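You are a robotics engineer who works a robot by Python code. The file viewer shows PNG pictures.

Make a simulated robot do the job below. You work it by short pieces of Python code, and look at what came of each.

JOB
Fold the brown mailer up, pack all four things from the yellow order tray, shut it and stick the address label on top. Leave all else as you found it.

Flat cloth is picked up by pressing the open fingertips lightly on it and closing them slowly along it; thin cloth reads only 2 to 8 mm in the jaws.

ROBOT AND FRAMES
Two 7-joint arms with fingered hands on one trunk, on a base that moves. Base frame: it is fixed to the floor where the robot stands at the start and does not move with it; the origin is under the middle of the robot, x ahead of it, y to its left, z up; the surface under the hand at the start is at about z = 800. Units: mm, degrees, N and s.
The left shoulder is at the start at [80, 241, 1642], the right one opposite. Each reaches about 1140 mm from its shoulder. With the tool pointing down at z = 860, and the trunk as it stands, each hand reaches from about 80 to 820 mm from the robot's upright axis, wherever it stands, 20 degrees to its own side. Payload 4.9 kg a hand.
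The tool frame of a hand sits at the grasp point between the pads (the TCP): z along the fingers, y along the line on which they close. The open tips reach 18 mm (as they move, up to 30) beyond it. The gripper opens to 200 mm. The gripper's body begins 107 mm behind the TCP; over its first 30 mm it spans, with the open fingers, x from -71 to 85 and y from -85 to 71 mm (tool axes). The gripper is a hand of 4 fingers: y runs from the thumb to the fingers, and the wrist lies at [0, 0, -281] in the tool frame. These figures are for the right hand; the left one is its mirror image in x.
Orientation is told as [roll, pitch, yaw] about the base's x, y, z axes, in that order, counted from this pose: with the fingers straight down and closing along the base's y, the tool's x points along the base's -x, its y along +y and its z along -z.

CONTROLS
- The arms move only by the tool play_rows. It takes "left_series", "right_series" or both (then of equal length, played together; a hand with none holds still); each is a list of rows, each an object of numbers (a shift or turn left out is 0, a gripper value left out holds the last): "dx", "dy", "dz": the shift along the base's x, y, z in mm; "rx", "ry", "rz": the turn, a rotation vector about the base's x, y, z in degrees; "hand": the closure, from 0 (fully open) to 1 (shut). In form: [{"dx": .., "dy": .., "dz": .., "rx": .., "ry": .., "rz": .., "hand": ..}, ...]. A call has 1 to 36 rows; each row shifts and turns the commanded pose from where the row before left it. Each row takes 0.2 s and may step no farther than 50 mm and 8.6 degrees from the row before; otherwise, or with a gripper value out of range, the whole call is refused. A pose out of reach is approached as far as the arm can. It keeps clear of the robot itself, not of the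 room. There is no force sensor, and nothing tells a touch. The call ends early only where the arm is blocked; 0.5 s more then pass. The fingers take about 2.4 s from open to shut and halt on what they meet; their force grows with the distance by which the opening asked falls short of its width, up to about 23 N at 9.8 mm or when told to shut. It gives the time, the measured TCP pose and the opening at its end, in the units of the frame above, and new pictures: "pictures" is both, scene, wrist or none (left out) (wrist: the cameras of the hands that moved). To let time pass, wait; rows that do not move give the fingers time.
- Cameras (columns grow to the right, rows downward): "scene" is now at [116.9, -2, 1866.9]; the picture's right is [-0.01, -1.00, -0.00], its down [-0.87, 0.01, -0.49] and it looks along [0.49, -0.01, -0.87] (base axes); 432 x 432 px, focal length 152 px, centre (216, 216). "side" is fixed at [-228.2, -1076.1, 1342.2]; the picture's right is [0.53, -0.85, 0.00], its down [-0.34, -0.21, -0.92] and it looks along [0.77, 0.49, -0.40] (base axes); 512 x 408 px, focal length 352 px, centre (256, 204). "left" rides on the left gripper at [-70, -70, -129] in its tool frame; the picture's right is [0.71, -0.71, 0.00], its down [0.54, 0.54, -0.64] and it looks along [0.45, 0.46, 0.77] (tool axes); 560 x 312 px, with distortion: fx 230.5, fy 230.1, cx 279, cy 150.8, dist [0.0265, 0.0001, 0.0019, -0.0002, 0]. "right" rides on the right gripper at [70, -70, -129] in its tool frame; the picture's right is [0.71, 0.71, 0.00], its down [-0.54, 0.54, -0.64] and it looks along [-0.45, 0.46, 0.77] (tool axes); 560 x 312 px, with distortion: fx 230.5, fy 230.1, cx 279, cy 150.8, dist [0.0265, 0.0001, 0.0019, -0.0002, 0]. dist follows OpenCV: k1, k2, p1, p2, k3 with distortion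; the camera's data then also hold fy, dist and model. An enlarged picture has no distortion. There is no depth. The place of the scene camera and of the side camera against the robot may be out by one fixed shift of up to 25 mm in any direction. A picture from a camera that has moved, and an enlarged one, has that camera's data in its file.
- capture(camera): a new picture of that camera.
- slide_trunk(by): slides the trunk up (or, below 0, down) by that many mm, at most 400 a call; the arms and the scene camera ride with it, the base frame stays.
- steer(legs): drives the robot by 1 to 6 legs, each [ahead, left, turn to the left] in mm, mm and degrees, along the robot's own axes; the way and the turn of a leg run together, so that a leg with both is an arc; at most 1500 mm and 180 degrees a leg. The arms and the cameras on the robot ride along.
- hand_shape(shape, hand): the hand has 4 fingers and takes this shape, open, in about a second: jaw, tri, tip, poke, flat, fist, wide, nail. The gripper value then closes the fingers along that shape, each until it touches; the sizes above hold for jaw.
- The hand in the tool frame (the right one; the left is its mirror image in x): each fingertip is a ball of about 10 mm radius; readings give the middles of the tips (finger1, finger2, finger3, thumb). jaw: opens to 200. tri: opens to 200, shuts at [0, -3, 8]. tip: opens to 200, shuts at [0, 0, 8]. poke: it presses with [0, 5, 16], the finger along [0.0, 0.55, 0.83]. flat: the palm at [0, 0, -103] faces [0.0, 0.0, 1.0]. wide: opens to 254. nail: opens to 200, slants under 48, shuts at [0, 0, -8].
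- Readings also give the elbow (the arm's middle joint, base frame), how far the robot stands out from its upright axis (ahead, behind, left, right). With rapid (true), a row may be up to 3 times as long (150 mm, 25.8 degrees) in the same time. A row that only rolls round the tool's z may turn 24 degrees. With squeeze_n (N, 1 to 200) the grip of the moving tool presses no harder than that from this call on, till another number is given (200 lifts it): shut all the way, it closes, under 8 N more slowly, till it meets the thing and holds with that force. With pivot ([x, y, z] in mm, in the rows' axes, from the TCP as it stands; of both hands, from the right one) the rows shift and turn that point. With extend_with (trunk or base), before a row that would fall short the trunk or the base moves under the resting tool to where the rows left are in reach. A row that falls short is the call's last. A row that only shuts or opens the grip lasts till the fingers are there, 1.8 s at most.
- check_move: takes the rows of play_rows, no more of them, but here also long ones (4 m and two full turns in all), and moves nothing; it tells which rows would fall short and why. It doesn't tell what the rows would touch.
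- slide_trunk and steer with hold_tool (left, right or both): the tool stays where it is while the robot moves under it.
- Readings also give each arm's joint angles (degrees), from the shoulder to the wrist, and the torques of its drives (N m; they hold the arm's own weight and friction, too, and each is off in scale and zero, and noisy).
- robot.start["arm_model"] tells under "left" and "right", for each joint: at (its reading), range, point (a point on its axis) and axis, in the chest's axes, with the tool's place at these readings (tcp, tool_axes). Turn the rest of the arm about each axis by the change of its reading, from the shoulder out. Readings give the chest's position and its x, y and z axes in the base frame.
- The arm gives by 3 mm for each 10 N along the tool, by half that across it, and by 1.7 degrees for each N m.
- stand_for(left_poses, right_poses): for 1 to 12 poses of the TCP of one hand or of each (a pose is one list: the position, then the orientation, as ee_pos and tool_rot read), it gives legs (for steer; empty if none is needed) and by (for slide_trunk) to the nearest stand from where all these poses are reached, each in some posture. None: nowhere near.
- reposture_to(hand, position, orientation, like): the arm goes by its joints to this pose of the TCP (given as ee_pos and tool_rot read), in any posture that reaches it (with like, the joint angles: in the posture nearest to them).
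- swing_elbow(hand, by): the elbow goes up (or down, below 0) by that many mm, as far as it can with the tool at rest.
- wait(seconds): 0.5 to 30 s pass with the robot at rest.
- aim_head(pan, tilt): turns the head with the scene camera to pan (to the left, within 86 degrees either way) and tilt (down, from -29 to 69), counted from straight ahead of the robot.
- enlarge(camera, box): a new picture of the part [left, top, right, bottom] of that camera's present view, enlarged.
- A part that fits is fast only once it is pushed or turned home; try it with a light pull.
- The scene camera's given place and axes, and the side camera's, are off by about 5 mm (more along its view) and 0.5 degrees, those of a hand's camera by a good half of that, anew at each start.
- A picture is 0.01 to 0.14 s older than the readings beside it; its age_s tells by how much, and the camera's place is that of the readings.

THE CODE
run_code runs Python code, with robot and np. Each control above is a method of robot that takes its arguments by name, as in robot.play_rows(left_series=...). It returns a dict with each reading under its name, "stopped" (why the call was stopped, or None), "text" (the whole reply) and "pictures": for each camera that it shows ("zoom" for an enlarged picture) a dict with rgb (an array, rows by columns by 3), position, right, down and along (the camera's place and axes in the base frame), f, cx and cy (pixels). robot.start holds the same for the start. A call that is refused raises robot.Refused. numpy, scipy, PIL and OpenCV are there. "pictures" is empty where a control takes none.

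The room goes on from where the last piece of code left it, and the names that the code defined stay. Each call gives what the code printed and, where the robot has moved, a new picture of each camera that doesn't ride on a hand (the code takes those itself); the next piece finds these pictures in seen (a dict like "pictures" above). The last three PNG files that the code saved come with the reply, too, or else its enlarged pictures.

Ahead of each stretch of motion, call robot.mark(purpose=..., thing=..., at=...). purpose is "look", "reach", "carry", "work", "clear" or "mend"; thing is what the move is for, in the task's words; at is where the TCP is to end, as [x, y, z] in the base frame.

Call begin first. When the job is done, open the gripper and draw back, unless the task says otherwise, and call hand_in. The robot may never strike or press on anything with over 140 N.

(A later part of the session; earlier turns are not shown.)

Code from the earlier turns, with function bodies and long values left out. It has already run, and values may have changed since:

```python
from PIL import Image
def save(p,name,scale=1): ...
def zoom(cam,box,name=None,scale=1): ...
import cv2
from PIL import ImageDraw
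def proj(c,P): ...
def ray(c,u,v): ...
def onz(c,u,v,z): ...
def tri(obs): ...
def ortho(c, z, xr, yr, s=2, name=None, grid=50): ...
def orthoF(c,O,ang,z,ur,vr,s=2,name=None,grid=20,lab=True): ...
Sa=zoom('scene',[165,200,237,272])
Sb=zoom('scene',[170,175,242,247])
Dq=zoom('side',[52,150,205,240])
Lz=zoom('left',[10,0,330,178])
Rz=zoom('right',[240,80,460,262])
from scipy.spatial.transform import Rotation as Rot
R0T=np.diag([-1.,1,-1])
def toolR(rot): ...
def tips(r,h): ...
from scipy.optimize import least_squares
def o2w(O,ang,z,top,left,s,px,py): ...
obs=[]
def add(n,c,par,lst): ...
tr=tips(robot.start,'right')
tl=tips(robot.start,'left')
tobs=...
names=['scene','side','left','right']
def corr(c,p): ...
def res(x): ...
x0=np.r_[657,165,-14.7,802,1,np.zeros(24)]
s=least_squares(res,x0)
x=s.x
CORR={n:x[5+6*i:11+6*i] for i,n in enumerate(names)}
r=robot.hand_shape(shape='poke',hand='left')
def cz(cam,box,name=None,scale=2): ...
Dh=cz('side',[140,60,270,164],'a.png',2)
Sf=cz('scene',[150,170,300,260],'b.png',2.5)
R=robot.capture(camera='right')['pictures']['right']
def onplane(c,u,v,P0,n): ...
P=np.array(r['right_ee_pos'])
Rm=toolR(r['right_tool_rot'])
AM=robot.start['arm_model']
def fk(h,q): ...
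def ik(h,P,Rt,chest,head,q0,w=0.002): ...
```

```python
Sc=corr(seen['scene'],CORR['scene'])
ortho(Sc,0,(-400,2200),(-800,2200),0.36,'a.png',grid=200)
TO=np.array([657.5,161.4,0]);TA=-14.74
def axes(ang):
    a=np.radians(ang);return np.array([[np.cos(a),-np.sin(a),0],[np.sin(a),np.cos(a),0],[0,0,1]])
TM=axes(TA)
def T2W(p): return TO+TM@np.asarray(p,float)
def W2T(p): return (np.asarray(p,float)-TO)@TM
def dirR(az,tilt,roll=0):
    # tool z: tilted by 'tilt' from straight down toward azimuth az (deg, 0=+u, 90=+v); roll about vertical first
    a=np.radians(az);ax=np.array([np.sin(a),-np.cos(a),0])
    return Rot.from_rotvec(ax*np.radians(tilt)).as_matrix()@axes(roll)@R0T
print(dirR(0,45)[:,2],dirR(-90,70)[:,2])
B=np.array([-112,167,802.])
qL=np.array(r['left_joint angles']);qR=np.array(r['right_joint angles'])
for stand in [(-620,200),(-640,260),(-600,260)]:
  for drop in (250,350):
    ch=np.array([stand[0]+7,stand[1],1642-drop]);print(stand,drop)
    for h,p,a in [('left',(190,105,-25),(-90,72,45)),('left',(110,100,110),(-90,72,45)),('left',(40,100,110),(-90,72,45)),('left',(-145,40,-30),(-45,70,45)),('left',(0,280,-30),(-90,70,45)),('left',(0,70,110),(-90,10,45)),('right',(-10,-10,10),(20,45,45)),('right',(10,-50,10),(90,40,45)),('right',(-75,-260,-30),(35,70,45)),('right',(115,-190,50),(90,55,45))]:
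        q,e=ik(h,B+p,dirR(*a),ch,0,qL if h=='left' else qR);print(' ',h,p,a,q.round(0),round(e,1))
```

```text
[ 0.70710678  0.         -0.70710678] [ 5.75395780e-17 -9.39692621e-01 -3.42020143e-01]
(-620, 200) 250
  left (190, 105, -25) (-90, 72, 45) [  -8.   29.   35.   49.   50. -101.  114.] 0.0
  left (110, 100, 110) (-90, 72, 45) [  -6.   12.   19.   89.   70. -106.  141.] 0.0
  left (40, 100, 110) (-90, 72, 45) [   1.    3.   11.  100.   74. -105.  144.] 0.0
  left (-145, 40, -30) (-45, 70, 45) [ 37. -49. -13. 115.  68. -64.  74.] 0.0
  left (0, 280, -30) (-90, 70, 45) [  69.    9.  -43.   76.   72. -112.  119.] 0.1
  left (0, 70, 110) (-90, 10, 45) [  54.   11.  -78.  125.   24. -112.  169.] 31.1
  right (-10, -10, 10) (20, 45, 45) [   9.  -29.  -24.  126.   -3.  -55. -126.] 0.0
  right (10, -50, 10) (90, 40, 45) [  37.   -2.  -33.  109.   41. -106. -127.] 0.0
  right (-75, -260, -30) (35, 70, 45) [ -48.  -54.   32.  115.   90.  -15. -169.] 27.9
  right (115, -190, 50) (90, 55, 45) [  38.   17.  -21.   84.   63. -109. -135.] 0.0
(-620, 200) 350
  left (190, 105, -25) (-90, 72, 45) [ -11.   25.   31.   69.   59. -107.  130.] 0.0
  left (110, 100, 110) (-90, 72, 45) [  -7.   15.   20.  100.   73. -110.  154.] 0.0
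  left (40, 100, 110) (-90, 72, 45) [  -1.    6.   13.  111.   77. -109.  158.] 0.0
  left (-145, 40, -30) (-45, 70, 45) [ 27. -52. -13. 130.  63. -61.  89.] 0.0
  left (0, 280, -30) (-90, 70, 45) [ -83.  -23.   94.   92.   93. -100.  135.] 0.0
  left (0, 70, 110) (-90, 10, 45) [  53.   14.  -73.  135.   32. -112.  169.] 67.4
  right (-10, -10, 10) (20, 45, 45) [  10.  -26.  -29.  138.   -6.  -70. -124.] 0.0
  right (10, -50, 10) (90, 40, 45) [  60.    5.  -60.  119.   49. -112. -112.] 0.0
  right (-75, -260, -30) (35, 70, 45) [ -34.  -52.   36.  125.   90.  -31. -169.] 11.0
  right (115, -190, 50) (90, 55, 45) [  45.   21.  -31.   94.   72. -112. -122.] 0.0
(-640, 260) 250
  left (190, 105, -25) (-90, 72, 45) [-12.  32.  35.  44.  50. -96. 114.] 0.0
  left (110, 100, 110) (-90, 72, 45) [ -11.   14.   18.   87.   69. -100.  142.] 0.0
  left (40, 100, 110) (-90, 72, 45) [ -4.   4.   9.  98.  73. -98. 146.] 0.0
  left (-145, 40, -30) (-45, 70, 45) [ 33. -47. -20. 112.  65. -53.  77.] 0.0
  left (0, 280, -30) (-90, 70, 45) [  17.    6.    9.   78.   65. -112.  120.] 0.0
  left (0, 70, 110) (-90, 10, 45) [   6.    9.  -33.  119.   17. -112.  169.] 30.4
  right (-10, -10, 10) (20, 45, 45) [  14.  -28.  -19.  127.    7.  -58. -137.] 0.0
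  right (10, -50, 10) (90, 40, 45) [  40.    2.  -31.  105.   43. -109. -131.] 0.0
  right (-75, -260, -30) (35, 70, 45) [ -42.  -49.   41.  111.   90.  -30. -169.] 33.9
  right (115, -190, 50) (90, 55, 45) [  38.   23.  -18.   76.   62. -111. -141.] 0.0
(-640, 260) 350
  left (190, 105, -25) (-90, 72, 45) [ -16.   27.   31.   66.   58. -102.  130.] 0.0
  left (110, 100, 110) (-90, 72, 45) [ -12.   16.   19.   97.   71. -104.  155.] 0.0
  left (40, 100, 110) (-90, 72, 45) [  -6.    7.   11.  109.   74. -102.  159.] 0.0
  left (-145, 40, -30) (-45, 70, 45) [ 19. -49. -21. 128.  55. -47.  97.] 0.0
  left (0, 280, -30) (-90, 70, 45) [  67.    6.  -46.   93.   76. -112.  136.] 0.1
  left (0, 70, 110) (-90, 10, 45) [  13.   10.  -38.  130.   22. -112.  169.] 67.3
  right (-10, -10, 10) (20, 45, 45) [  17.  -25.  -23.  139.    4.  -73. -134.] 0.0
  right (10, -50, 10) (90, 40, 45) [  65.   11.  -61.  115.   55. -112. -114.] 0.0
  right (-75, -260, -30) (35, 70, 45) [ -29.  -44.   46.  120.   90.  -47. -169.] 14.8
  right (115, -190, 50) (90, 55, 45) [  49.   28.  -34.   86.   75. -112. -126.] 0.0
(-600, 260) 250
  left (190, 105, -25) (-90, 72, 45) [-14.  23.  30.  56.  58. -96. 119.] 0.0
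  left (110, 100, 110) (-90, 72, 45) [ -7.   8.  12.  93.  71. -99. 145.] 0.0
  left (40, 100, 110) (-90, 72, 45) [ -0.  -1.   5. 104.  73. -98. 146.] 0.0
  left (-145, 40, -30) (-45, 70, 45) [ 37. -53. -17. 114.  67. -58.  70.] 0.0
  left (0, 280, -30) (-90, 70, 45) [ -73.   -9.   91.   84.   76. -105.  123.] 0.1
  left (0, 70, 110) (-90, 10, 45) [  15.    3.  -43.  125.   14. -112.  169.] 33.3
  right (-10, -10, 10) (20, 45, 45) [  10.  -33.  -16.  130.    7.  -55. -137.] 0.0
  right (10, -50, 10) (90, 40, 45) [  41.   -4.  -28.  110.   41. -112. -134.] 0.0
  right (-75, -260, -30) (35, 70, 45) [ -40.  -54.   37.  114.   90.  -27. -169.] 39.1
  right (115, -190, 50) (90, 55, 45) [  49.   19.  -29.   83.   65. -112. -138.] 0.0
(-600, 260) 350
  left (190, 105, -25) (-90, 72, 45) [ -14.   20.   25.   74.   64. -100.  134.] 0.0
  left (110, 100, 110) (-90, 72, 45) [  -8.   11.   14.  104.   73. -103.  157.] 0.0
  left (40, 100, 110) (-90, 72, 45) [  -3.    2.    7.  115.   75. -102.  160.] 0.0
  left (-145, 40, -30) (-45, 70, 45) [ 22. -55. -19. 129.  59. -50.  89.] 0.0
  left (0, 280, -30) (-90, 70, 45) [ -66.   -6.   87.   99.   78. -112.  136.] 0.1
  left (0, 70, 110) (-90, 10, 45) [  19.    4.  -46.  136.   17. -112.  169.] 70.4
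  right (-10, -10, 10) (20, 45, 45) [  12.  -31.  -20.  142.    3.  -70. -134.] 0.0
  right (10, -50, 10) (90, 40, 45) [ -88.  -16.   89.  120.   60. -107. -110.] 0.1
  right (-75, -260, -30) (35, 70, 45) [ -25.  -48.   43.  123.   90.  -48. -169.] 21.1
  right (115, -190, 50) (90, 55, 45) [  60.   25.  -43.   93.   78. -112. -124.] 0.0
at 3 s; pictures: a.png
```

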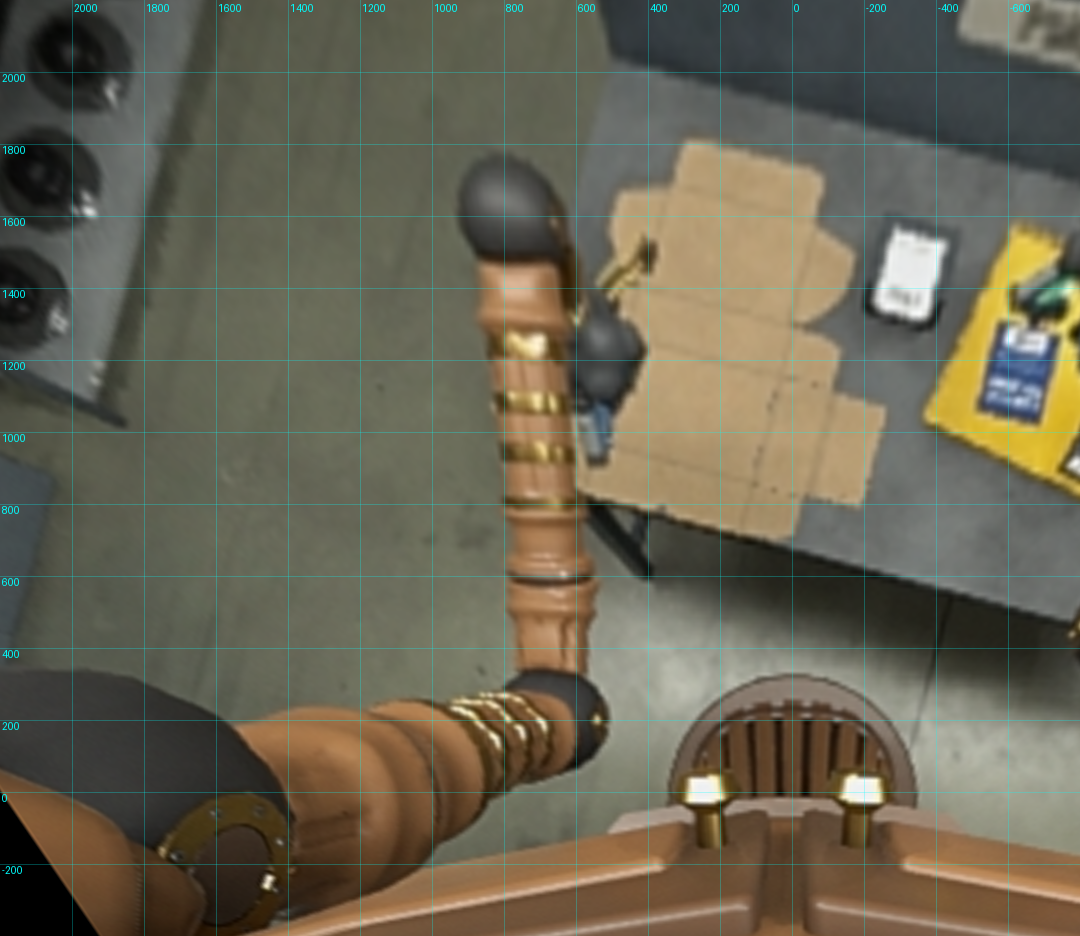

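```python
from scipy.spatial.transform import Slerp
from scipy.interpolate import PchipInterpolator
# ---------- box model (frame B: origin base middle, z=0 top face) ----------
def H(Rm=np.eye(3),t=(0,0,0)):
    M=np.eye(4);M[:3,:3]=Rm;M[:3,3]=t;return M
def hinge(p,d,ang):
    # child frame: x = outward dir d (in parent's xy), z = inner normal; fold up by ang
    x=np.array([d[0],d[1],0.]);z=np.array([0,0,1.]);y=np.cross(z,x)
    return H(np.stack([x,y,z],1),(p[0],p[1],0))@H(Rot.from_euler('y',-ang,degrees=True).as_matrix())
def rect(l,w,w2=None):
    w2=w if w2 is None else w2
    return [(0,-w),(l,-w2),(l,w2),(0,w)]
A0=dict(F=0,Bk=0,lid=0,tuck=0,dL=0,dR=0,eFL=0,eFR=0,eBL=0,eBR=0,sL=0,sR=0,iL=0,iR=0)
EAR=[(3,0),(3,79),(6,82),(65,82),(77,58),(81,0)];DUST=[(1,0),(5,18),(20,38),(45,58),(74,74),(136.5,74),(163,0)]
def frames(a):
    a={**A0,**a};M0=H(t=(0,0,-1.5));o={}
    o['base']=(M0,[(-86.5,-131),(86.5,-131),(86.5,131),(-86.5,131)])
    F=M0@hinge((-86.5,0),(-1,0),a['F']);o['F']=(F,rect(84,128))
    K=M0@hinge((86.5,0),(1,0),a['Bk']);o['Bk']=(K,rect(83.5,128))
    Ld=K@hinge((83.5,0),(1,0),a['lid']);o['lid']=(Ld,rect(169.5,120))
    o['tuck']=(Ld@hinge((169.5,0),(1,0),a['tuck']),[(0,-115),(60,-115),(72,-109),(77,-97),(77,97),(72,109),(60,115),(0,115)])
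    for n,sg in(('L',1),('R',-1)):
        o['d'+n]=(Ld@hinge((0,120*sg),(0,sg),a['d'+n]),[(t,-sg*s) for s,t in DUST])
        o['eB'+n]=(K@hinge((0,128*sg),(0,sg),a['eB'+n]),[(t,-sg*s) for s,t in EAR])
        o['eF'+n]=(F@hinge((0,-128*sg),(0,-sg),a['eF'+n]),[(t,sg*s) for s,t in EAR])
        S=M0@hinge((0,131*sg),(0,sg),a['s'+n]);o['s'+n]=(S,rect(83,88))
        St=S@hinge((83,0),(1,0),a['i'+n]/2);o['t'+n]=(St,rect(8,84.5))
        o['i'+n]=(St@hinge((8,0),(1,0),a['i'+n]/2),[(0,-84.5),(80,-81),(80,-62),(83,-61),(83,-31),(80,-30),(80,30),(83,31),(83,61),(80,62),(80,81),(0,84.5)])
    return o
BOX=dict(O=np.array([657.5,161.4,802.]),ang=-14.74)
def B2W(p): return BOX['O']+np.asarray(p,float)@axes(BOX['ang']).T
def W2B(p): return (np.asarray(p,float)-BOX['O'])@axes(BOX['ang'])
def BR(az,tilt,roll): return axes(BOX['ang'])@dirR(az,tilt,roll)
def polys(a): return {n:np.array([(M@np.array([x,y,0,1]))[:3] for x,y in pl]) for n,(M,pl) in frames(a).items()}
def overlay(c,a,name,scale=2,extra=None,only=None):
    im=Image.fromarray(np.asarray(c['rgb']).astype(np.uint8));im=im.resize((int(im.width*scale),int(im.height*scale)),Image.LANCZOS);D=ImageDraw.Draw(im,'RGBA')
    if a is not None:
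      for n,pl in polys(a).items():
        if only and n not in only: continue
        uv=proj(c,B2W(np.r_[pl,pl[:1]]))*scale;D.line([tuple(q) for q in uv],fill=(0,255,255,150))
    if extra is not None:
        for q in proj(c,np.asarray(extra))*scale: D.ellipse([q[0]-2,q[1]-2,q[0]+2,q[1]+2],fill=(255,0,0,255))
    im.save(name)
def pdist(S,M,pl):
    q=(S-M[:3,3])@M[:3,:3];pl=np.array(pl,np.float32)
    d=np.array([max(0,-cv2.pointPolygonTest(pl,(float(x),float(y)),True)) for x,y,_ in q])
    return np.hypot(d,q[:,2])-1.5
# ---------- hand model ----------
def chain(rad):
    b=np.array([56.,-105]);j=np.array([rad,-15.]);d=j-b;Ld=np.linalg.norm(d);l1,l2=61.,45.
    Ld2=min(Ld,l1+l2-.01);a=(l1*l1-l2*l2+Ld2*Ld2)/(2*Ld2);hh=np.sqrt(max(l1*l1-a*a,0));e=d/Ld;n=np.array([e[1],-e[0]])
    return [b,b+a*e+hh*n,j,np.array([rad,8.])]
def handS(h,w=0):
    S=[];c=chain(w/2+10)
    for k,(dx,dy) in enumerate([(1,0),(0,1),(-1,0),(0,-1)]):
        for i,(n,rr) in enumerate([(6,13),(5,12),(3,11)]):
            for t in np.linspace(0,1,n+1)[(0 if i==0 else 1):]:
                p=c[i]*(1-t)+c[i+1]*t;S.append((p[0]*dx,p[0]*dy,p[1],10 if (i==2 and t==1) else rr,0 if i==2 else 1))
    for an in np.radians(np.arange(0,360,30)):
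        S.append((48*np.cos(an),48*np.sin(an),-128,24,2));S.append((30*np.cos(an),30*np.sin(an),-152,25,2))
    for z in range(-180,-290,-20): S.append((0,0,z,38,2))
    sx=1 if h=='right' else -1
    S.append((74*sx,-74,-138,18,3));S.append((55*sx,-55,-158,10,3))
    return np.array(S,float)
def handW(h,P,Rm,w=0):
    S=handS(h,w);S[:,:3]=S[:,:3]@Rm.T+P;return S
def tabledist(Wp):
    q=W2T(Wp);d=np.maximum(np.stack([np.maximum(-168-q[:,0],q[:,0]-520),q[:,1]-263,np.maximum(q[:,2]-799,760-q[:,2])],1),-1e9)
    return np.linalg.norm(np.maximum(d,0),axis=1)+np.minimum(d.max(1),0)
def clear(h,P,Rm,a,w=0,lim=12):
    S=handW(h,P,Rm,w);Q=W2B(S[:,:3]);out=[]
    for n,(M,pl) in frames(a).items():
        d=pdist(Q,M,pl)-S[:,3]
        for part,pn in enumerate(['tip','fing','palm','cam']):
            m=d[S[:,4]==part].min()
            if m<lim: out.append(f'{n}/{pn}:{m:.0f}')
    d=tabledist(S[:,:3])-S[:,3]
    if d.min()<lim: out.append(f'table/{int(S[d.argmin(),4])}:{d.min():.0f}')
    return ' '.join(out)
def hh(PL,RL,PR,RR,wl=0,wr=0):
    a=handW('left',PL,RL,wl);b=handW('right',PR,RR,wr)
    return (np.linalg.norm(a[:,None,:3]-b[None,:,:3],axis=2)-a[:,None,3]-b[None,:,3]).min()
# ---------- motion ----------
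CMD={};LAST={'r':None}
def sync(r,hs=('left','right')):
    LAST['r']=r
    for h in hs: CMD[h]=[np.array(r[h+'_ee_pos'],float),toolR(r[h+'_tool_rot'])]
def path(h,wps,v=40,wv=7.5,n=None):
    # wps: (P,R or None[,hand[,v]]) ; smooth through the points
    Ps=[CMD[h][0]];Rs=[CMD[h][1]];Hs=[None];ts=[0]
    for w in wps:
        P=np.asarray(w[0],float);Rm=w[1] if len(w)>1 and w[1] is not None else Rs[-1]
        vv=w[3] if len(w)>3 else v
        dt=max(np.linalg.norm(P-Ps[-1])/vv,np.degrees(Rot.from_matrix(Rm@Rs[-1].T).magnitude())/wv,1e-3)
        Ps.append(P);Rs.append(Rm);Hs.append(w[2] if len(w)>2 else None);ts.append(ts[-1]+dt)
    ts=np.array(ts);N=n or int(np.ceil(ts[-1]))
    while True:
        tt=np.linspace(0,ts[-1],N+1)
        PP=PchipInterpolator(ts,np.array(Ps))(tt) if len(ts)>2 else np.array(Ps[0])+np.outer(tt/ts[-1],Ps[1]-Ps[0])
        if np.linalg.norm(np.diff(PP,axis=0),axis=1).max()<49: break
        N+=1
    RR=Slerp(ts,Rot.from_matrix(np.array(Rs)))(np.clip(tt,0,ts[-1])).as_matrix()
    return [(PP[i],RR[i],Hs[min(np.searchsorted(ts,tt[i]-1e-9),len(Hs)-1)]) for i in range(1,N+1)]
def torows(h,pt):
    P,Rm=CMD[h];rows=[]
    for p,q,g in pt:
        d=p-P;rv=np.degrees(Rot.from_matrix(q@Rm.T).as_rotvec())
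        row=dict(zip(['dx','dy','dz','rx','ry','rz'],[float(round(x,3)) for x in np.r_[d,rv]]))
        if g is not None: row['hand']=float(g)
        rows.append(row);P,Rm=p,q
    return rows
def pad(h,pt,n): 
    last=pt[-1] if pt else (CMD[h][0],CMD[h][1],None)
    return pt+[(last[0],last[1],None)]*(n-len(pt))
def status(r,hs=('left','right')):
    for h in hs:
        P=np.array(r[h+'_ee_pos']);e=np.degrees(Rot.from_matrix(toolR(r[h+'_tool_rot'])@CMD[h][1].T).magnitude())
        print(h,'B',W2B(P).round(1),'err',((P-CMD[h][0])@axes(BOX['ang'])).round(1),f'rot {e:.1f} w',r[h+'_gripper_width'],'q',r[h+'_joint angles'],'tq',r[h+'_joint torques'],'\n   tips',r[h+'_fingertips'])
    print('t',r['t'],'stopped',r['stopped'])
def chk(L=None,R=None):
    kw={}
    n=max(len(L or []),len(R or []))
    if L: kw['left_series']=torows('left',pad('left',L,n))
    if R: kw['right_series']=torows('right',pad('right',R,n))
    print(n,'rows:',robot.check_move(**kw)['text'][:700])
def play(L=None,R=None,quiet=False,**k):
    n=max(len(L or []),len(R or []));ser={}
    if L: ser['left']=pad('left',L,n)
    if R: ser['right']=pad('right',R,n)
    for i in range(0,n,36):
        kw={h+'_series':torows(h,s[i:i+36]) for h,s in ser.items()}
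        r=robot.play_rows(**kw,**k);LAST['r']=r
        for h,s in ser.items(): CMD[h]=[s[i:i+36][-1][0],s[i:i+36][-1][1]]
        if r['stopped']: 
            print('STOPPED',r['text'][:600]);status(r,ser.keys());sync(r,ser.keys());return r
    if not quiet: status(r,ser.keys())
    return r
def mark(p,t,at): robot.mark(purpose=p,thing=t,at=[float(round(x,1)) for x in at])
tgt=T2W((-630,215,0));D=tgt[:2]-np.array([-2,-3.1]);th=np.radians(TA)
V=np.array([[np.sin(th),-(1-np.cos(th))],[1-np.cos(th),np.sin(th)]])/th
leg=np.linalg.solve(V,D);print(tgt,leg)
mark('reach','brown mailer',T2W((0,-130,850)))
r=robot.steer(legs=[[float(leg[0]),float(leg[1]),TA]]);print(r['text'])
print(W2T([*r['robot x, y, heading'][:2],0]))
```

```text
[102.93620286 529.6173202    0.        ] [ 35.83297283 543.27400714]
t: 6.7
left_ee_pos: [687.8, 615.1, 1042.7]
left_tool_rot: [0.1, 0.1, -14.9]
left_gripper_width: 0.0
left_shape: poke
left_fingertips: [[-34.7, -0.2, -39.4], [-1.0, 35.4, -38.8], [35.0, 0.5, -38.4], [0.5, 0.2, 8.3]]
left_joint angles: [-4.3, 3.2, 2.0, 110.5, -0.2, -113.7, 92.3]
left_joint torques: [1.72, 10.79, 0.86, 9.78, -0.15, 0.34, 0.38]
left_elbow: [309.6, 734.1, 1195.8]
right_ee_pos: [628.7, 42.6, 1046.5]
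right_tool_rot: [0.1, 0.0, -14.9]
right_gripper_width: 0.2
right_shape: poke
right_fingertips: [[34.2, 0.1, -39.0], [0.3, 34.5, -38.3], [-33.9, -0.4, -37.8], [0.1, 0.1, 7.7]]
right_joint angles: [37.4, 17.5, -32.9, 95.5, 10.1, -110.0, -92.3]
right_joint torques: [-1.74, 22.09, 0.01, 12.39, 0.54, 0.02, -0.12]
right_elbow: [242.6, 169.4, 1223.9]
trunk travel left (down, up): [-660.0, 180.0]
robot x, y, heading: [107.1, 540.1, -15.0]
stands out: [740.0, 300.0, 328.0, 444.0]
chest position: [111.0, 538.3, 1642.3]
chest axes: [[0.9665, -0.2568, -0.0034], [0.2568, 0.9665, 0.0019], [0.0028, -0.0027, 1.0]]
head pan, tilt: [-0.7, 60.2]
[-628.6403733   226.19710666    0.        ]
at 7 s; pictures: scene, side
```

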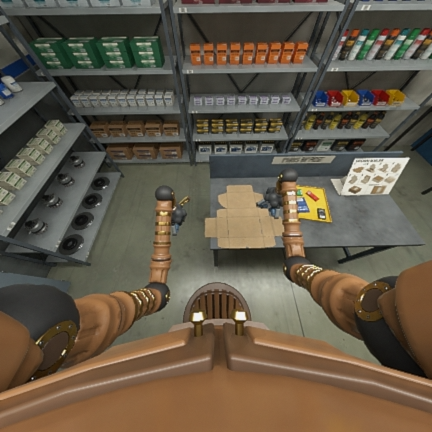

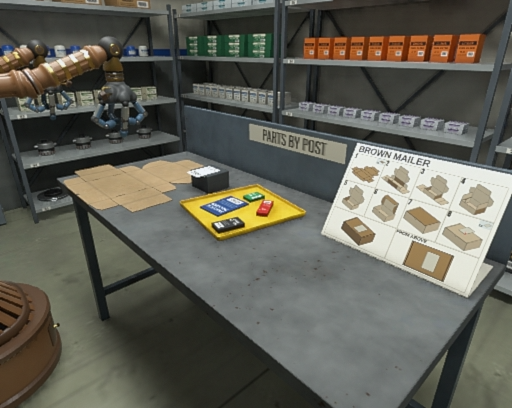

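```python
robot.hand_shape(shape='jaw',hand='right');robot.hand_shape(shape='jaw',hand='left')
r=robot.slide_trunk(by=-160);sync(r);status(r);print(r['chest position'])
def cz(cam,box,name=None,scale=2):
    z=zoom(cam,box,name,scale)
    if cam=='side': return corr(z,CORR[cam])
    if cam=='scene':
        M=axes(LAST['r']['robot x, y, heading'][2]);return corr(z,np.r_[M@CORR[cam][:3],M@CORR[cam][3:]])
    return z
def boxof(c,pts,m=8,asp=None):
    uv=proj(c,np.asarray(pts));a=uv.min(0)-m;b=uv.max(0)+m;return [int(a[0]),int(a[1]),int(b[0]),int(b[1])]
c=cz('scene',[195,160,305,270]);overlay(c,{},'a.png',2.5,extra=np.r_[tips(r,'right'),tips(r,'left')])
c=cz('side',[30,110,215,250]);overlay(c,{},'b.png',2,extra=np.r_[tips(r,'right'),tips(r,'left')])
c=robot.capture(camera='right')['pictures']['right'];overlay(c,{},'c.png',2,extra=tips(r,'right'))
```

```text
left B [-83.8 447.8  82.1] err [0. 0. 0.] rot 0.0 w 198.5 q [-3.7, 3.2, 1.3, 110.6, -0.1, -113.8, 92.4] tq [1.45, 10.71, 0.85, 9.76, 0.11, 0.41, 0.29] 
   tips [[-110.4, 0.1, 8.3], [0.6, 110.0, 8.2], [110.3, 0.1, 8.7], [-0.3, -110.1, 7.9]]
right B [   1.5 -120.2   84.4] err [0. 0. 0.] rot 0.0 w 199.6 q [37.5, 17.6, -33.0, 95.5, 10.2, -110.1, -92.2] tq [-1.35, 21.39, -0.2, 11.81, 0.45, 0.08, -0.16] 
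   tips [[111.2, 0.1, 8.2], [-0.2, 110.5, 8.2], [-109.7, 0.1, 7.9], [-0.1, -109.4, 8.3]]
t 11.4 stopped None
[111.3, 541.2, 1481.1]
at 11 s; pictures: scene, side, a.png, b.png, c.png
```

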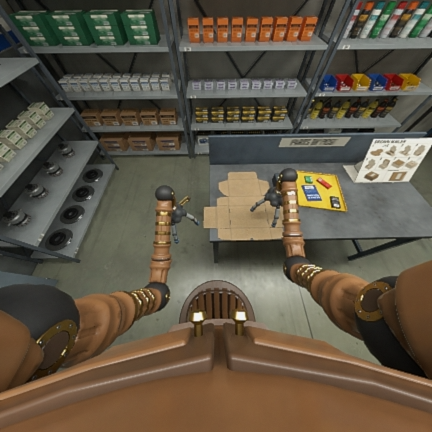

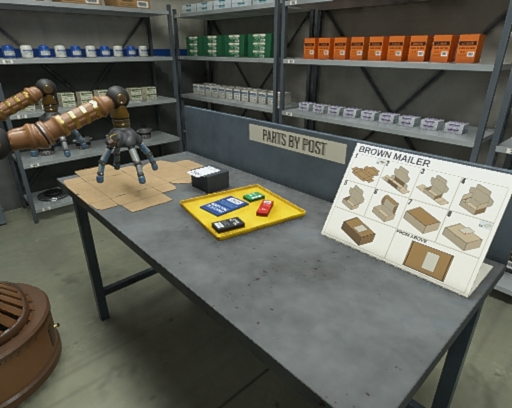

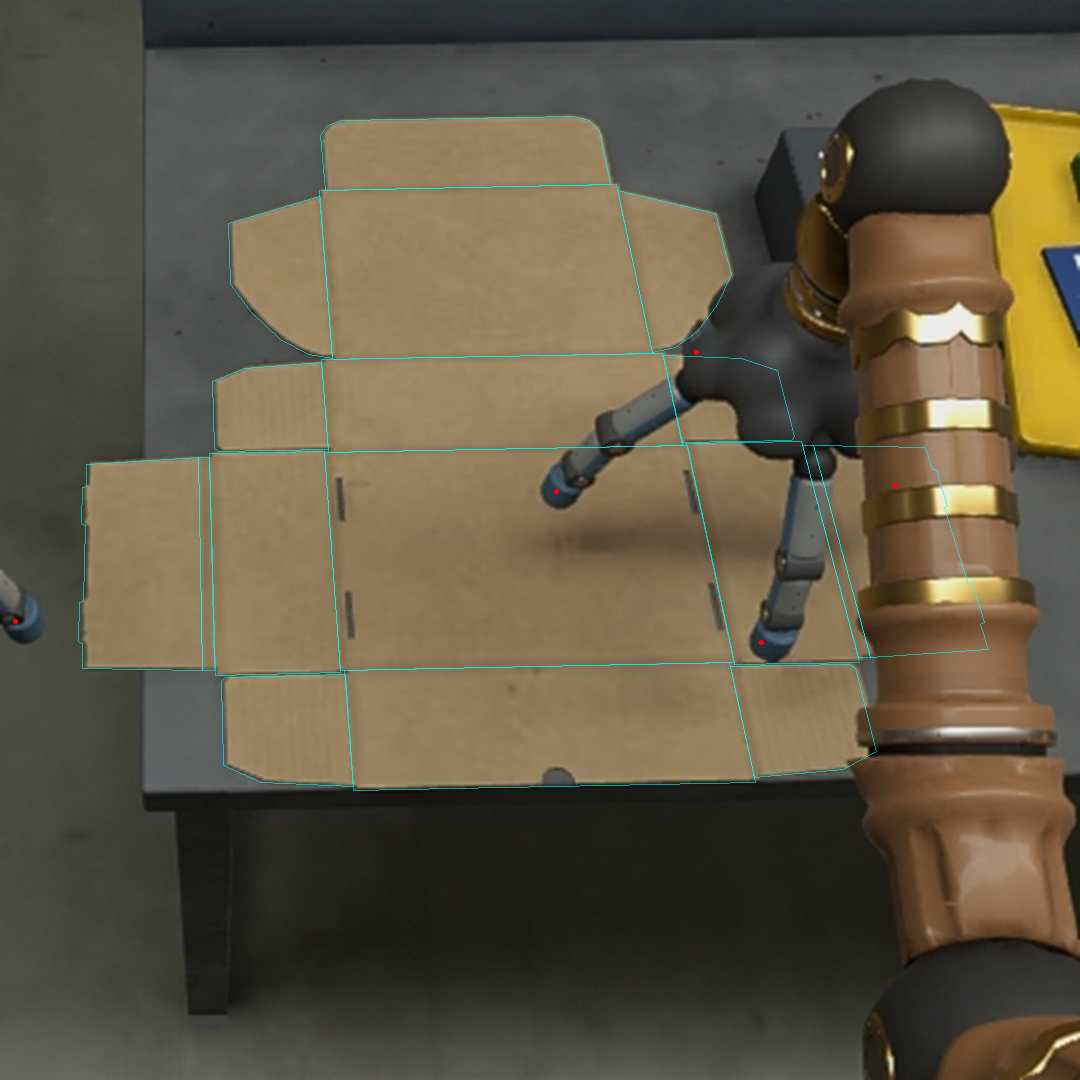

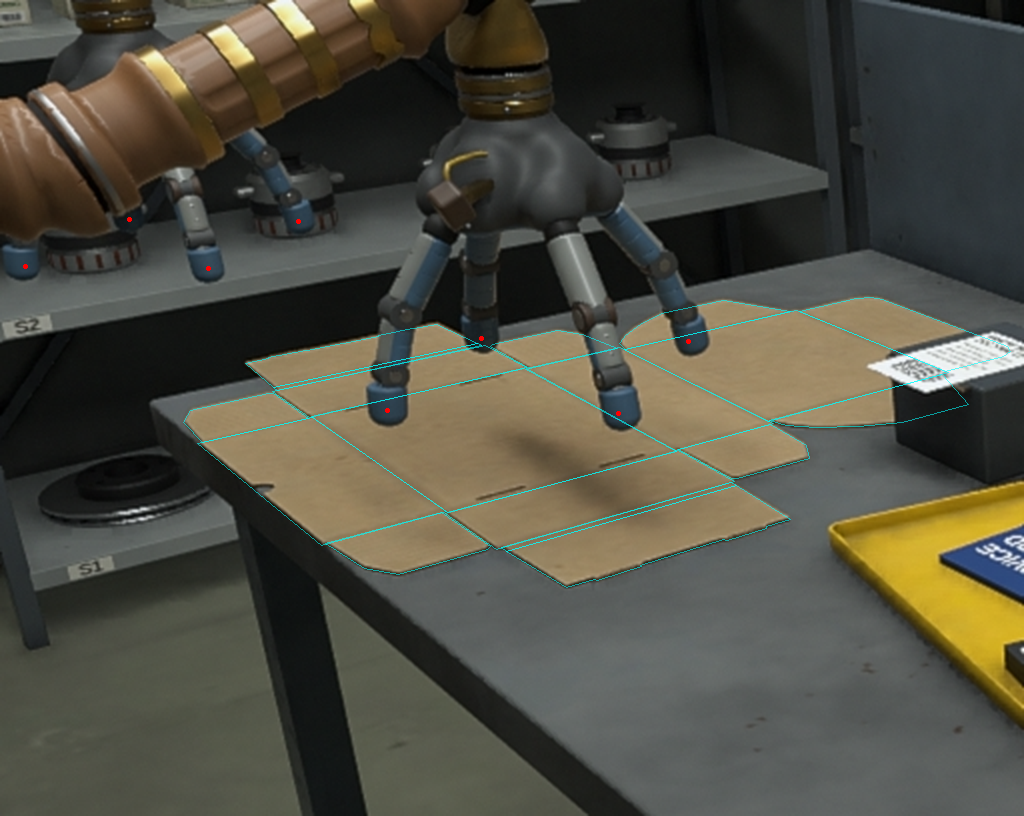

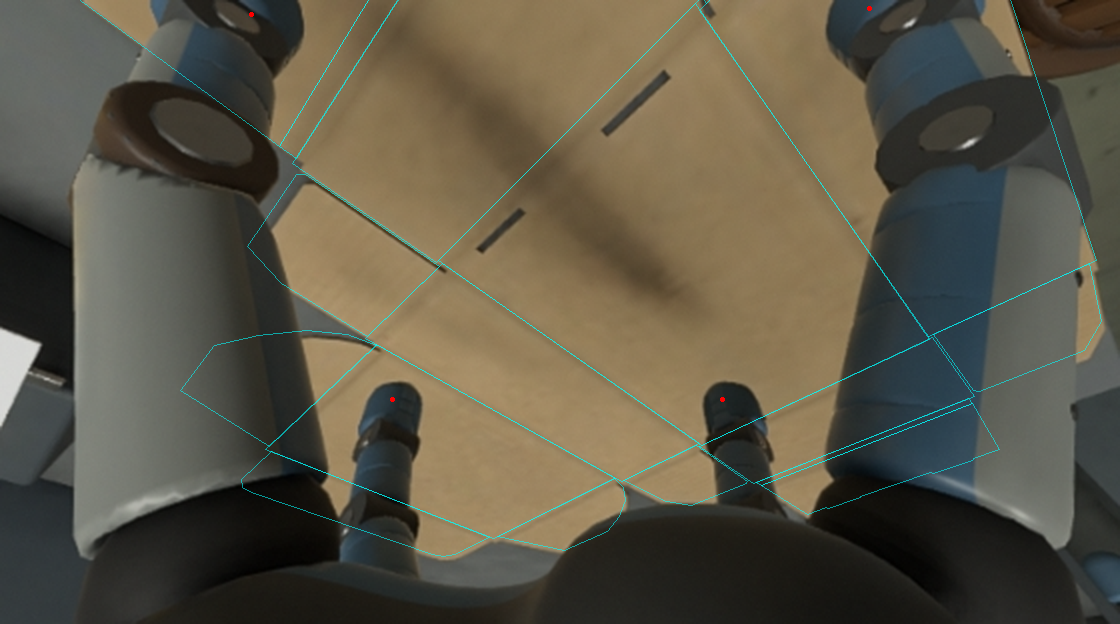

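```python
def tipsT(w): 
    a=w/2+10;return np.array([[a,0,8],[0,a,8],[-a,0,8],[0,-a,8.]])
def onboard(u,v,Rm,w,dz=0):
    t=tipsT(w)@Rm.T;lo=t[t[:,2]<t[:,2].min()+2].mean(0)
    return B2W((u,v,10+dz))-lo
RH=BR(10,42,55);PH=onboard(-5,-10,RH,20,1.0);print(W2B(PH))
pt=path('right',[(PH+[0,0,35],RH,0.9),(PH,RH,0.9,12)],v=30,wv=6)
for p,q,g in pt: print(W2B(p).round(0),clear('right',p,q,{},w=120))
chk(R=pt)
```

```text
[ 0.07826957 -9.10456406 26.40809439]
[   1. -104.   84.] 
[  1. -89.  84.] 
[  1. -75.  83.] 
[  1. -62.  82.] 
[  1. -50.  80.] 
[  0. -39.  79.] 
[  0. -30.  76.] 
[  0. -23.  74.] 
[  0. -17.  71.] 
[  0. -13.  68.] 
[  0. -10.  65.] 
[ 0. -9. 61.] 
[ 0. -9. 53.] base/tip:4 table/0:7
[ 0. -9. 40.] base/tip:-9 base/fing:6 table/0:-6
[ 0. -9. 26.] base/tip:-12 base/fing:-8 F/fing:6 table/0:-20
15 rows: every row is in reach
right fingertips at the last pose, as now bent (base frame): [[595.0, 79.0, 771.0], [608.0, 234.0, 771.0], [723.0, 224.0, 875.0], [711.0, 69.0, 874.0]]
at 11 s; pictures: scene, side
```

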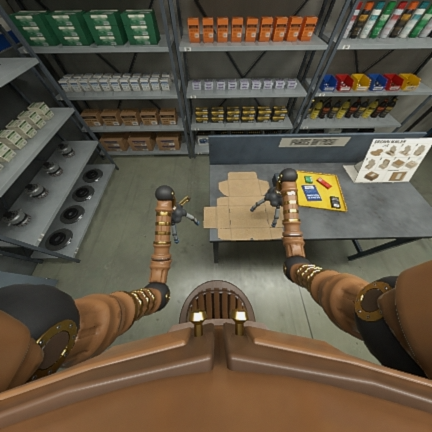

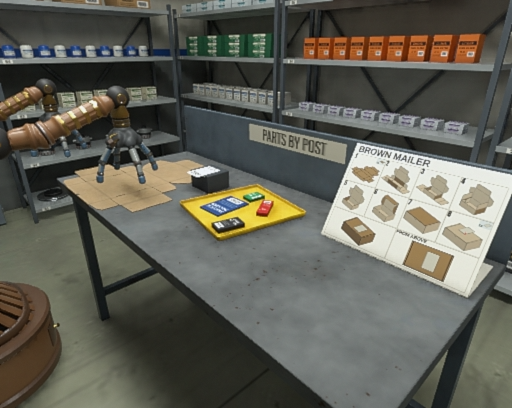

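```python
RL=BR(-90,72,-135)
PL=T2W((85,490,802+10))
pl=path('left',[(T2W((20,480,802+75)),Slerp([0,1],Rot.from_matrix([CMD['left'][1],RL]))(0.6).as_matrix(),1.0),(PL,RL,1.0)],v=35,wv=7.8)
for p,q,g in pl[::3]: print(W2B(p).round(0),clear('left',p,q,{},w=60))
pt=path('right',[(PH+[0,0,35],RH,0.9),(PH,RH,0.9,10)],v=30,wv=5)
chk(L=pl,R=pt)
print(len(pl),len(pt))
ch=np.array(r['chest position']);print(ik('left',PL,RL,ch,-15,np.array(r['left_joint angles'])))
```

```text
[-74. 451.  82.] 
[-46. 461.  81.] 
[-19. 469.  79.] 
[  8. 477.  77.] 
[ 34. 483.  69.] 
[ 60. 487.  44.] 
[ 85. 490.  10.] 
19 rows: left hand would fall short: row 18, 19 (row 18: the arm is stretched; short by 4.0 mm and 1.0 degrees; the last pose is in reach with the trunk moved by -200.0 mm; with extend_with the robot looks for a place from which the rows are in reach)
left fingertips at the last pose, as now bent (base frame): [[780.0, 604.0, 883.0], [930.0, 564.0, 883.0], [942.0, 611.0, 735.0], [792.0, 651.0, 735.0]]
right fingertips at the last pose, as now bent (base frame): [[595.0, 79.0, 771.0], [608.0, 234.0, 771.0], [724.0, 224.0, 875.0], [711.0, 69.0, 875.0]]
19 18
(array([ 22.74568958,  44.84095198,  17.21908755,  11.1096906 ,
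        44.6534276 , -93.55195474, -86.32261715]), np.float64(22.95501736673704))
at 11 s; pictures: scene, side
```

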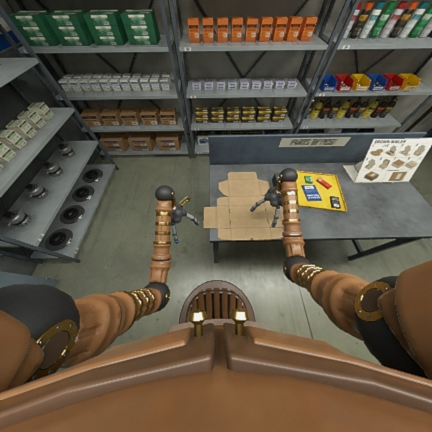

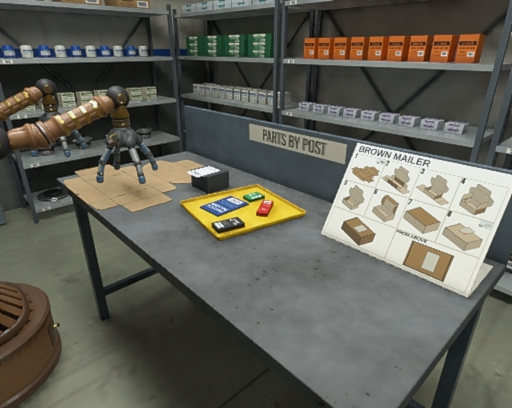

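```python
RL=BR(-90,72,-135)
PL=T2W((85,420,802+100))
pl=path('left',[(PL,RL,1.0)],v=35,wv=8.2)
pt=path('right',[(PH+[0,0,35],RH,0.9),(PH,RH,0.9,10)],v=30,wv=5)
print(len(pl),len(pt))
for (p,q,g),(p2,q2,g2) in list(zip(pl,pad('right',pt,len(pl))))[::3]: print(W2B(p).round(0),clear('left',p,q,{},w=60),hh(p,q,p2,q2,100,100).round())
res_=robot.check_move(left_series=torows('left',pad('left',pl,max(len(pl),len(pt)))),right_series=torows('right',pad('right',pt,max(len(pl),len(pt)))))
print(res_['text'][:200])
if res_['text'].startswith('every'):
    mark('reach','brown mailer',PH)
    r=play(L=pl,R=pt)
    print('tip z',tips(r,'right')[:,2].round(1))
    c=cz('side',[60,140,160,220]);overlay(c,None,'b.png',2,extra=tips(r,'right'))
    c=robot.capture(camera='right')['pictures']['right'];overlay(c,{},'c.png',2,extra=tips(r,'right'))
```

```text
18 18
[-74. 446.  83.]  366.0
[-46. 442.  86.]  340.0
[-18. 437.  89.]  332.0
[ 10. 432.  92.]  333.0
[ 38. 428.  95.]  314.0
[ 66. 423.  98.]  318.0
every row is in reach
left fingertips at the last pose, as now bent (base frame): [[762.0, 536.0, 973.0], [913.0, 496.0, 973.0], [925.0, 543.0, 825.0], [774.0, 583.0, 825.0]]
right fingertips at the l
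left B [ 84.1 420.7  98.9] err [-0.9  0.7 -1.1] rot 0.4 w 70.5 q [15.0, 32.7, 9.2, 44.1, 61.5, -105.6, -65.0] tq [1.62, 20.78, 0.7, 8.63, 2.27, -0.14, 0.32] 
   tips [[-46.1, 0.8, 8.3], [0.1, 40.0, 8.1], [45.0, 0.2, 7.3], [-0.5, -45.8, 7.3]]
right B [ -0.1 -10.4  26.7] err [-0.1 -1.3  0.3] rot 0.3 w 20.0 q [40.5, -14.1, -28.4, 108.2, 11.8, -57.2, -163.5] tq [-0.92, 5.23, -4.75, 14.11, 1.01, 1.36, -0.15] 
   tips [[19.6, 0.3, 7.9], [0.8, 19.3, 8.0], [-19.3, 0.3, 8.4], [-0.9, -19.6, 8.5]]
t 16.2 stopped None
tip z [813.5 813.2 831.4 832.1]
at 18 s; pictures: scene, side, b.png, c.png
```

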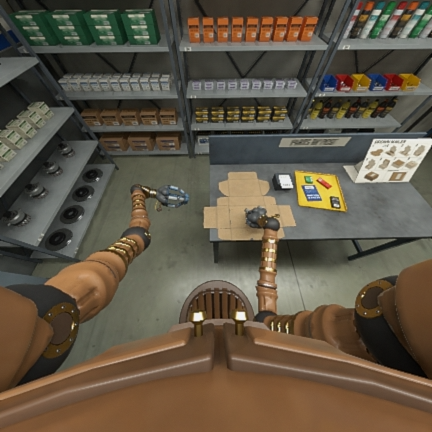

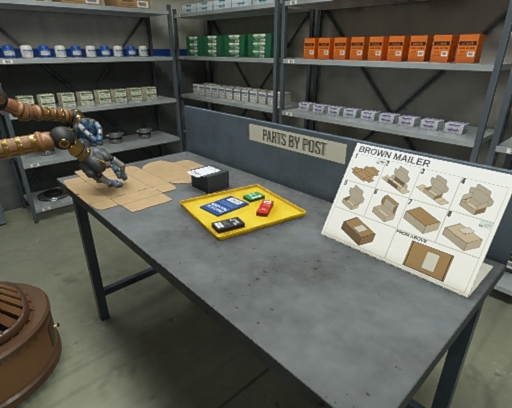

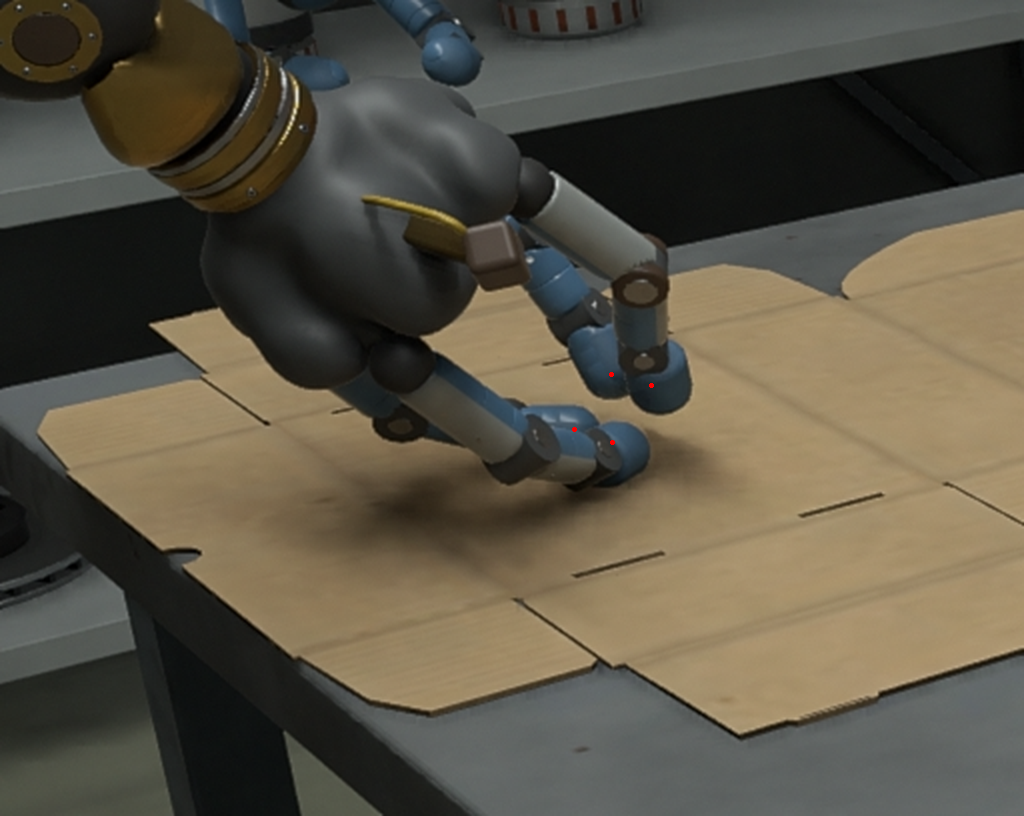

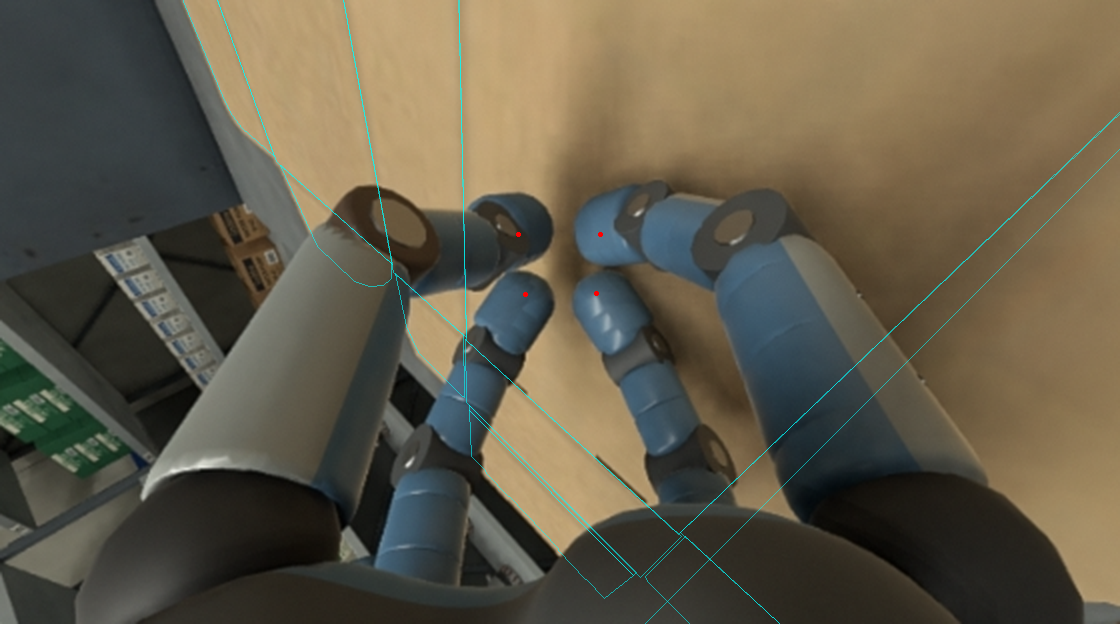

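```python
cs=cz('side',[60,140,160,220])
P=np.array(r['right_ee_pos']);Rm=toolR(r['right_tool_rot'])
for q in [(402,362),(520,455),(595,467),(622,452)]: print('f1',((onplane(cs,q[0]/2,q[1]/2,P,Rm[:,1])-P)@Rm).round(0))
for q in [(535,185),(642,272),(643,348),(660,380)]: print('th',((onplane(cs,q[0]/2,q[1]/2,P,Rm[:,0])-P)@Rm).round(0))
mark('work','brown mailer',PH-[0,0,3.5])
r=play(R=path('right',[(PH-[0,0,3.5],RH)],v=2));status(r,['left'])
print('tip z',tips(r,'right')[:,2].round(1))
```

```text
f1 [  58.    0. -106.]
f1 [ 63.   0. -45.]
f1 [41.  0. -3.]
f1 [21.  0. 13.]
th [  -0.  -61. -104.]
th [ -0. -60. -44.]
th [ -0. -32. -11.]
th [ -0. -25.   7.]
right B [  0.2 -10.6  24.9] err [ 0.1 -1.5  2. ] rot 0.3 w 19.2 q [40.5, -14.1, -28.2, 107.9, 12.0, -57.0, -163.7] tq [-0.89, 4.14, -3.8, 11.51, 0.52, 0.8, -0.15] 
   tips [[18.0, -1.6, 6.9], [-2.6, 17.8, 7.3], [-19.3, 0.3, 8.4], [-0.9, -19.6, 8.5]]
t 19.1 stopped None
left B [ 84.  420.8  98.7] err [-1.   0.8 -1.3] rot 0.5 w 0.0 q [15.0, 32.8, 9.2, 43.8, 61.4, -105.5, -65.1] tq [1.49, 20.98, 0.57, 8.82, 2.2, -0.1, 0.32] 
   tips [[-9.6, 0.2, 9.0], [-0.9, 9.1, 10.0], [9.6, 0.2, 9.9], [0.3, -10.0, 7.8]]
t 19.1 stopped None
tip z [814.1 814.2 829.6 830.4]
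at 19 s; pictures: scene, side, 053_zoom.png
```

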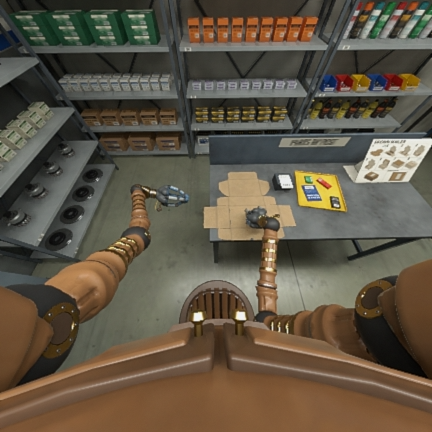

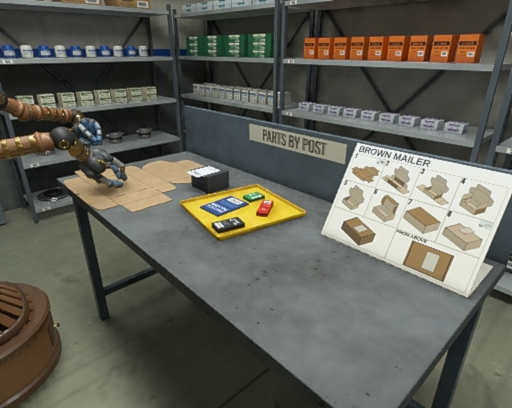

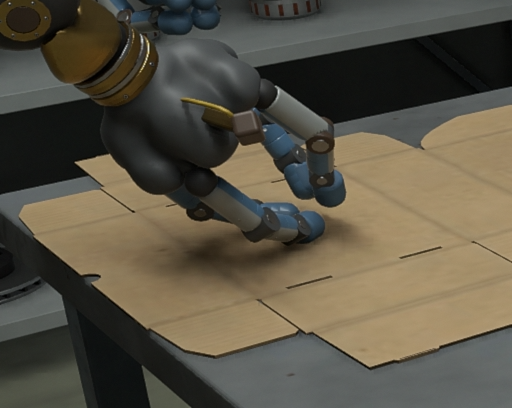

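```python
def chain(rad):
    al=np.radians(np.interp(rad,[10,110],[40,0]))
    b=np.array([57.,-105]);tp=np.array([rad,8.]);j=tp+23*np.array([np.sin(al),-np.cos(al)]);d=j-b;Ld=np.linalg.norm(d);l1,l2=61.,45.
    Ld2=min(Ld,l1+l2-.01);a=(l1*l1-l2*l2+Ld2*Ld2)/(2*Ld2);hh_=np.sqrt(max(l1*l1-a*a,0));e=d/Ld;n=np.array([e[1],-e[0]])
    return [b,b+a*e+hh_*n,j,tp]
print(np.round(chain(20)),np.round(chain(10)),np.round(chain(110)))
def ease(P0,P1,Rm,n):
    s=np.linspace(0,1,n+1)[1:];s=0.5*s+0.5*(3*s*s-2*s**3)
    return [(P0+(P1-P0)*x,Rm,None) for x in s]
P0=CMD['right'][0]-[0,0,1.5];P1=P0+TM@np.array([-112,167,0])
pt=[(P0,RH,None)]+ease(P0,P1,RH,13)
def ok(L=None,R=None):
    n=max(len(L or []),len(R or []));kw={}
    if L: kw['left_series']=torows('left',pad('left',L,n))
    if R: kw['right_series']=torows('right',pad('right',R,n))
    if n>36:
        for k in kw:
            h=k[:-7];s=pad(h,L if h=='left' else R,n);idx=np.unique(np.linspace(0,n-1,36).round().astype(int));kw[k]=torows(h,[s[i] for i in idx])
    t=robot.check_move(**kw)['text']
    if not t.startswith('every'): print(t[:600]);return False
    return True
if ok(R=pt):
    mark('work','brown mailer',P1)
    r=play(R=pt)
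    BOX['O']=T2W((-112,167,802))
    c=cz('scene',[160,160,290,290]);overlay(c,{},'a.png',2.5)
    c=cz('side',[0,120,190,260]);overlay(c,{},'b.png',2)
```

```text
[[  57. -105.]
 [  63.  -44.]
 [  34.  -11.]
 [  20.    8.]] [[  57. -105.]
 [  54.  -44.]
 [  25.  -10.]
 [  10.    8.]] [[  57. -105.]
 [  95.  -58.]
 [ 110.  -15.]
 [ 110.    8.]]
right B [-111.   155.4   27.1] err [ 0.9 -2.5  5.7] rot 0.4 w 19.7 q [-11.4, -22.8, -11.1, 116.0, -14.1, -52.4, -120.7] tq [-3.13, -2.55, -5.23, 7.53, 1.22, -0.38, -0.07] 
   tips [[19.6, 1.1, 8.3], [-0.1, 19.9, 7.6], [-19.3, 0.3, 8.4], [-0.9, -19.6, 8.5]]
t 24.5 stopped None
at 24 s; pictures: scene, side, a.png, b.png
```

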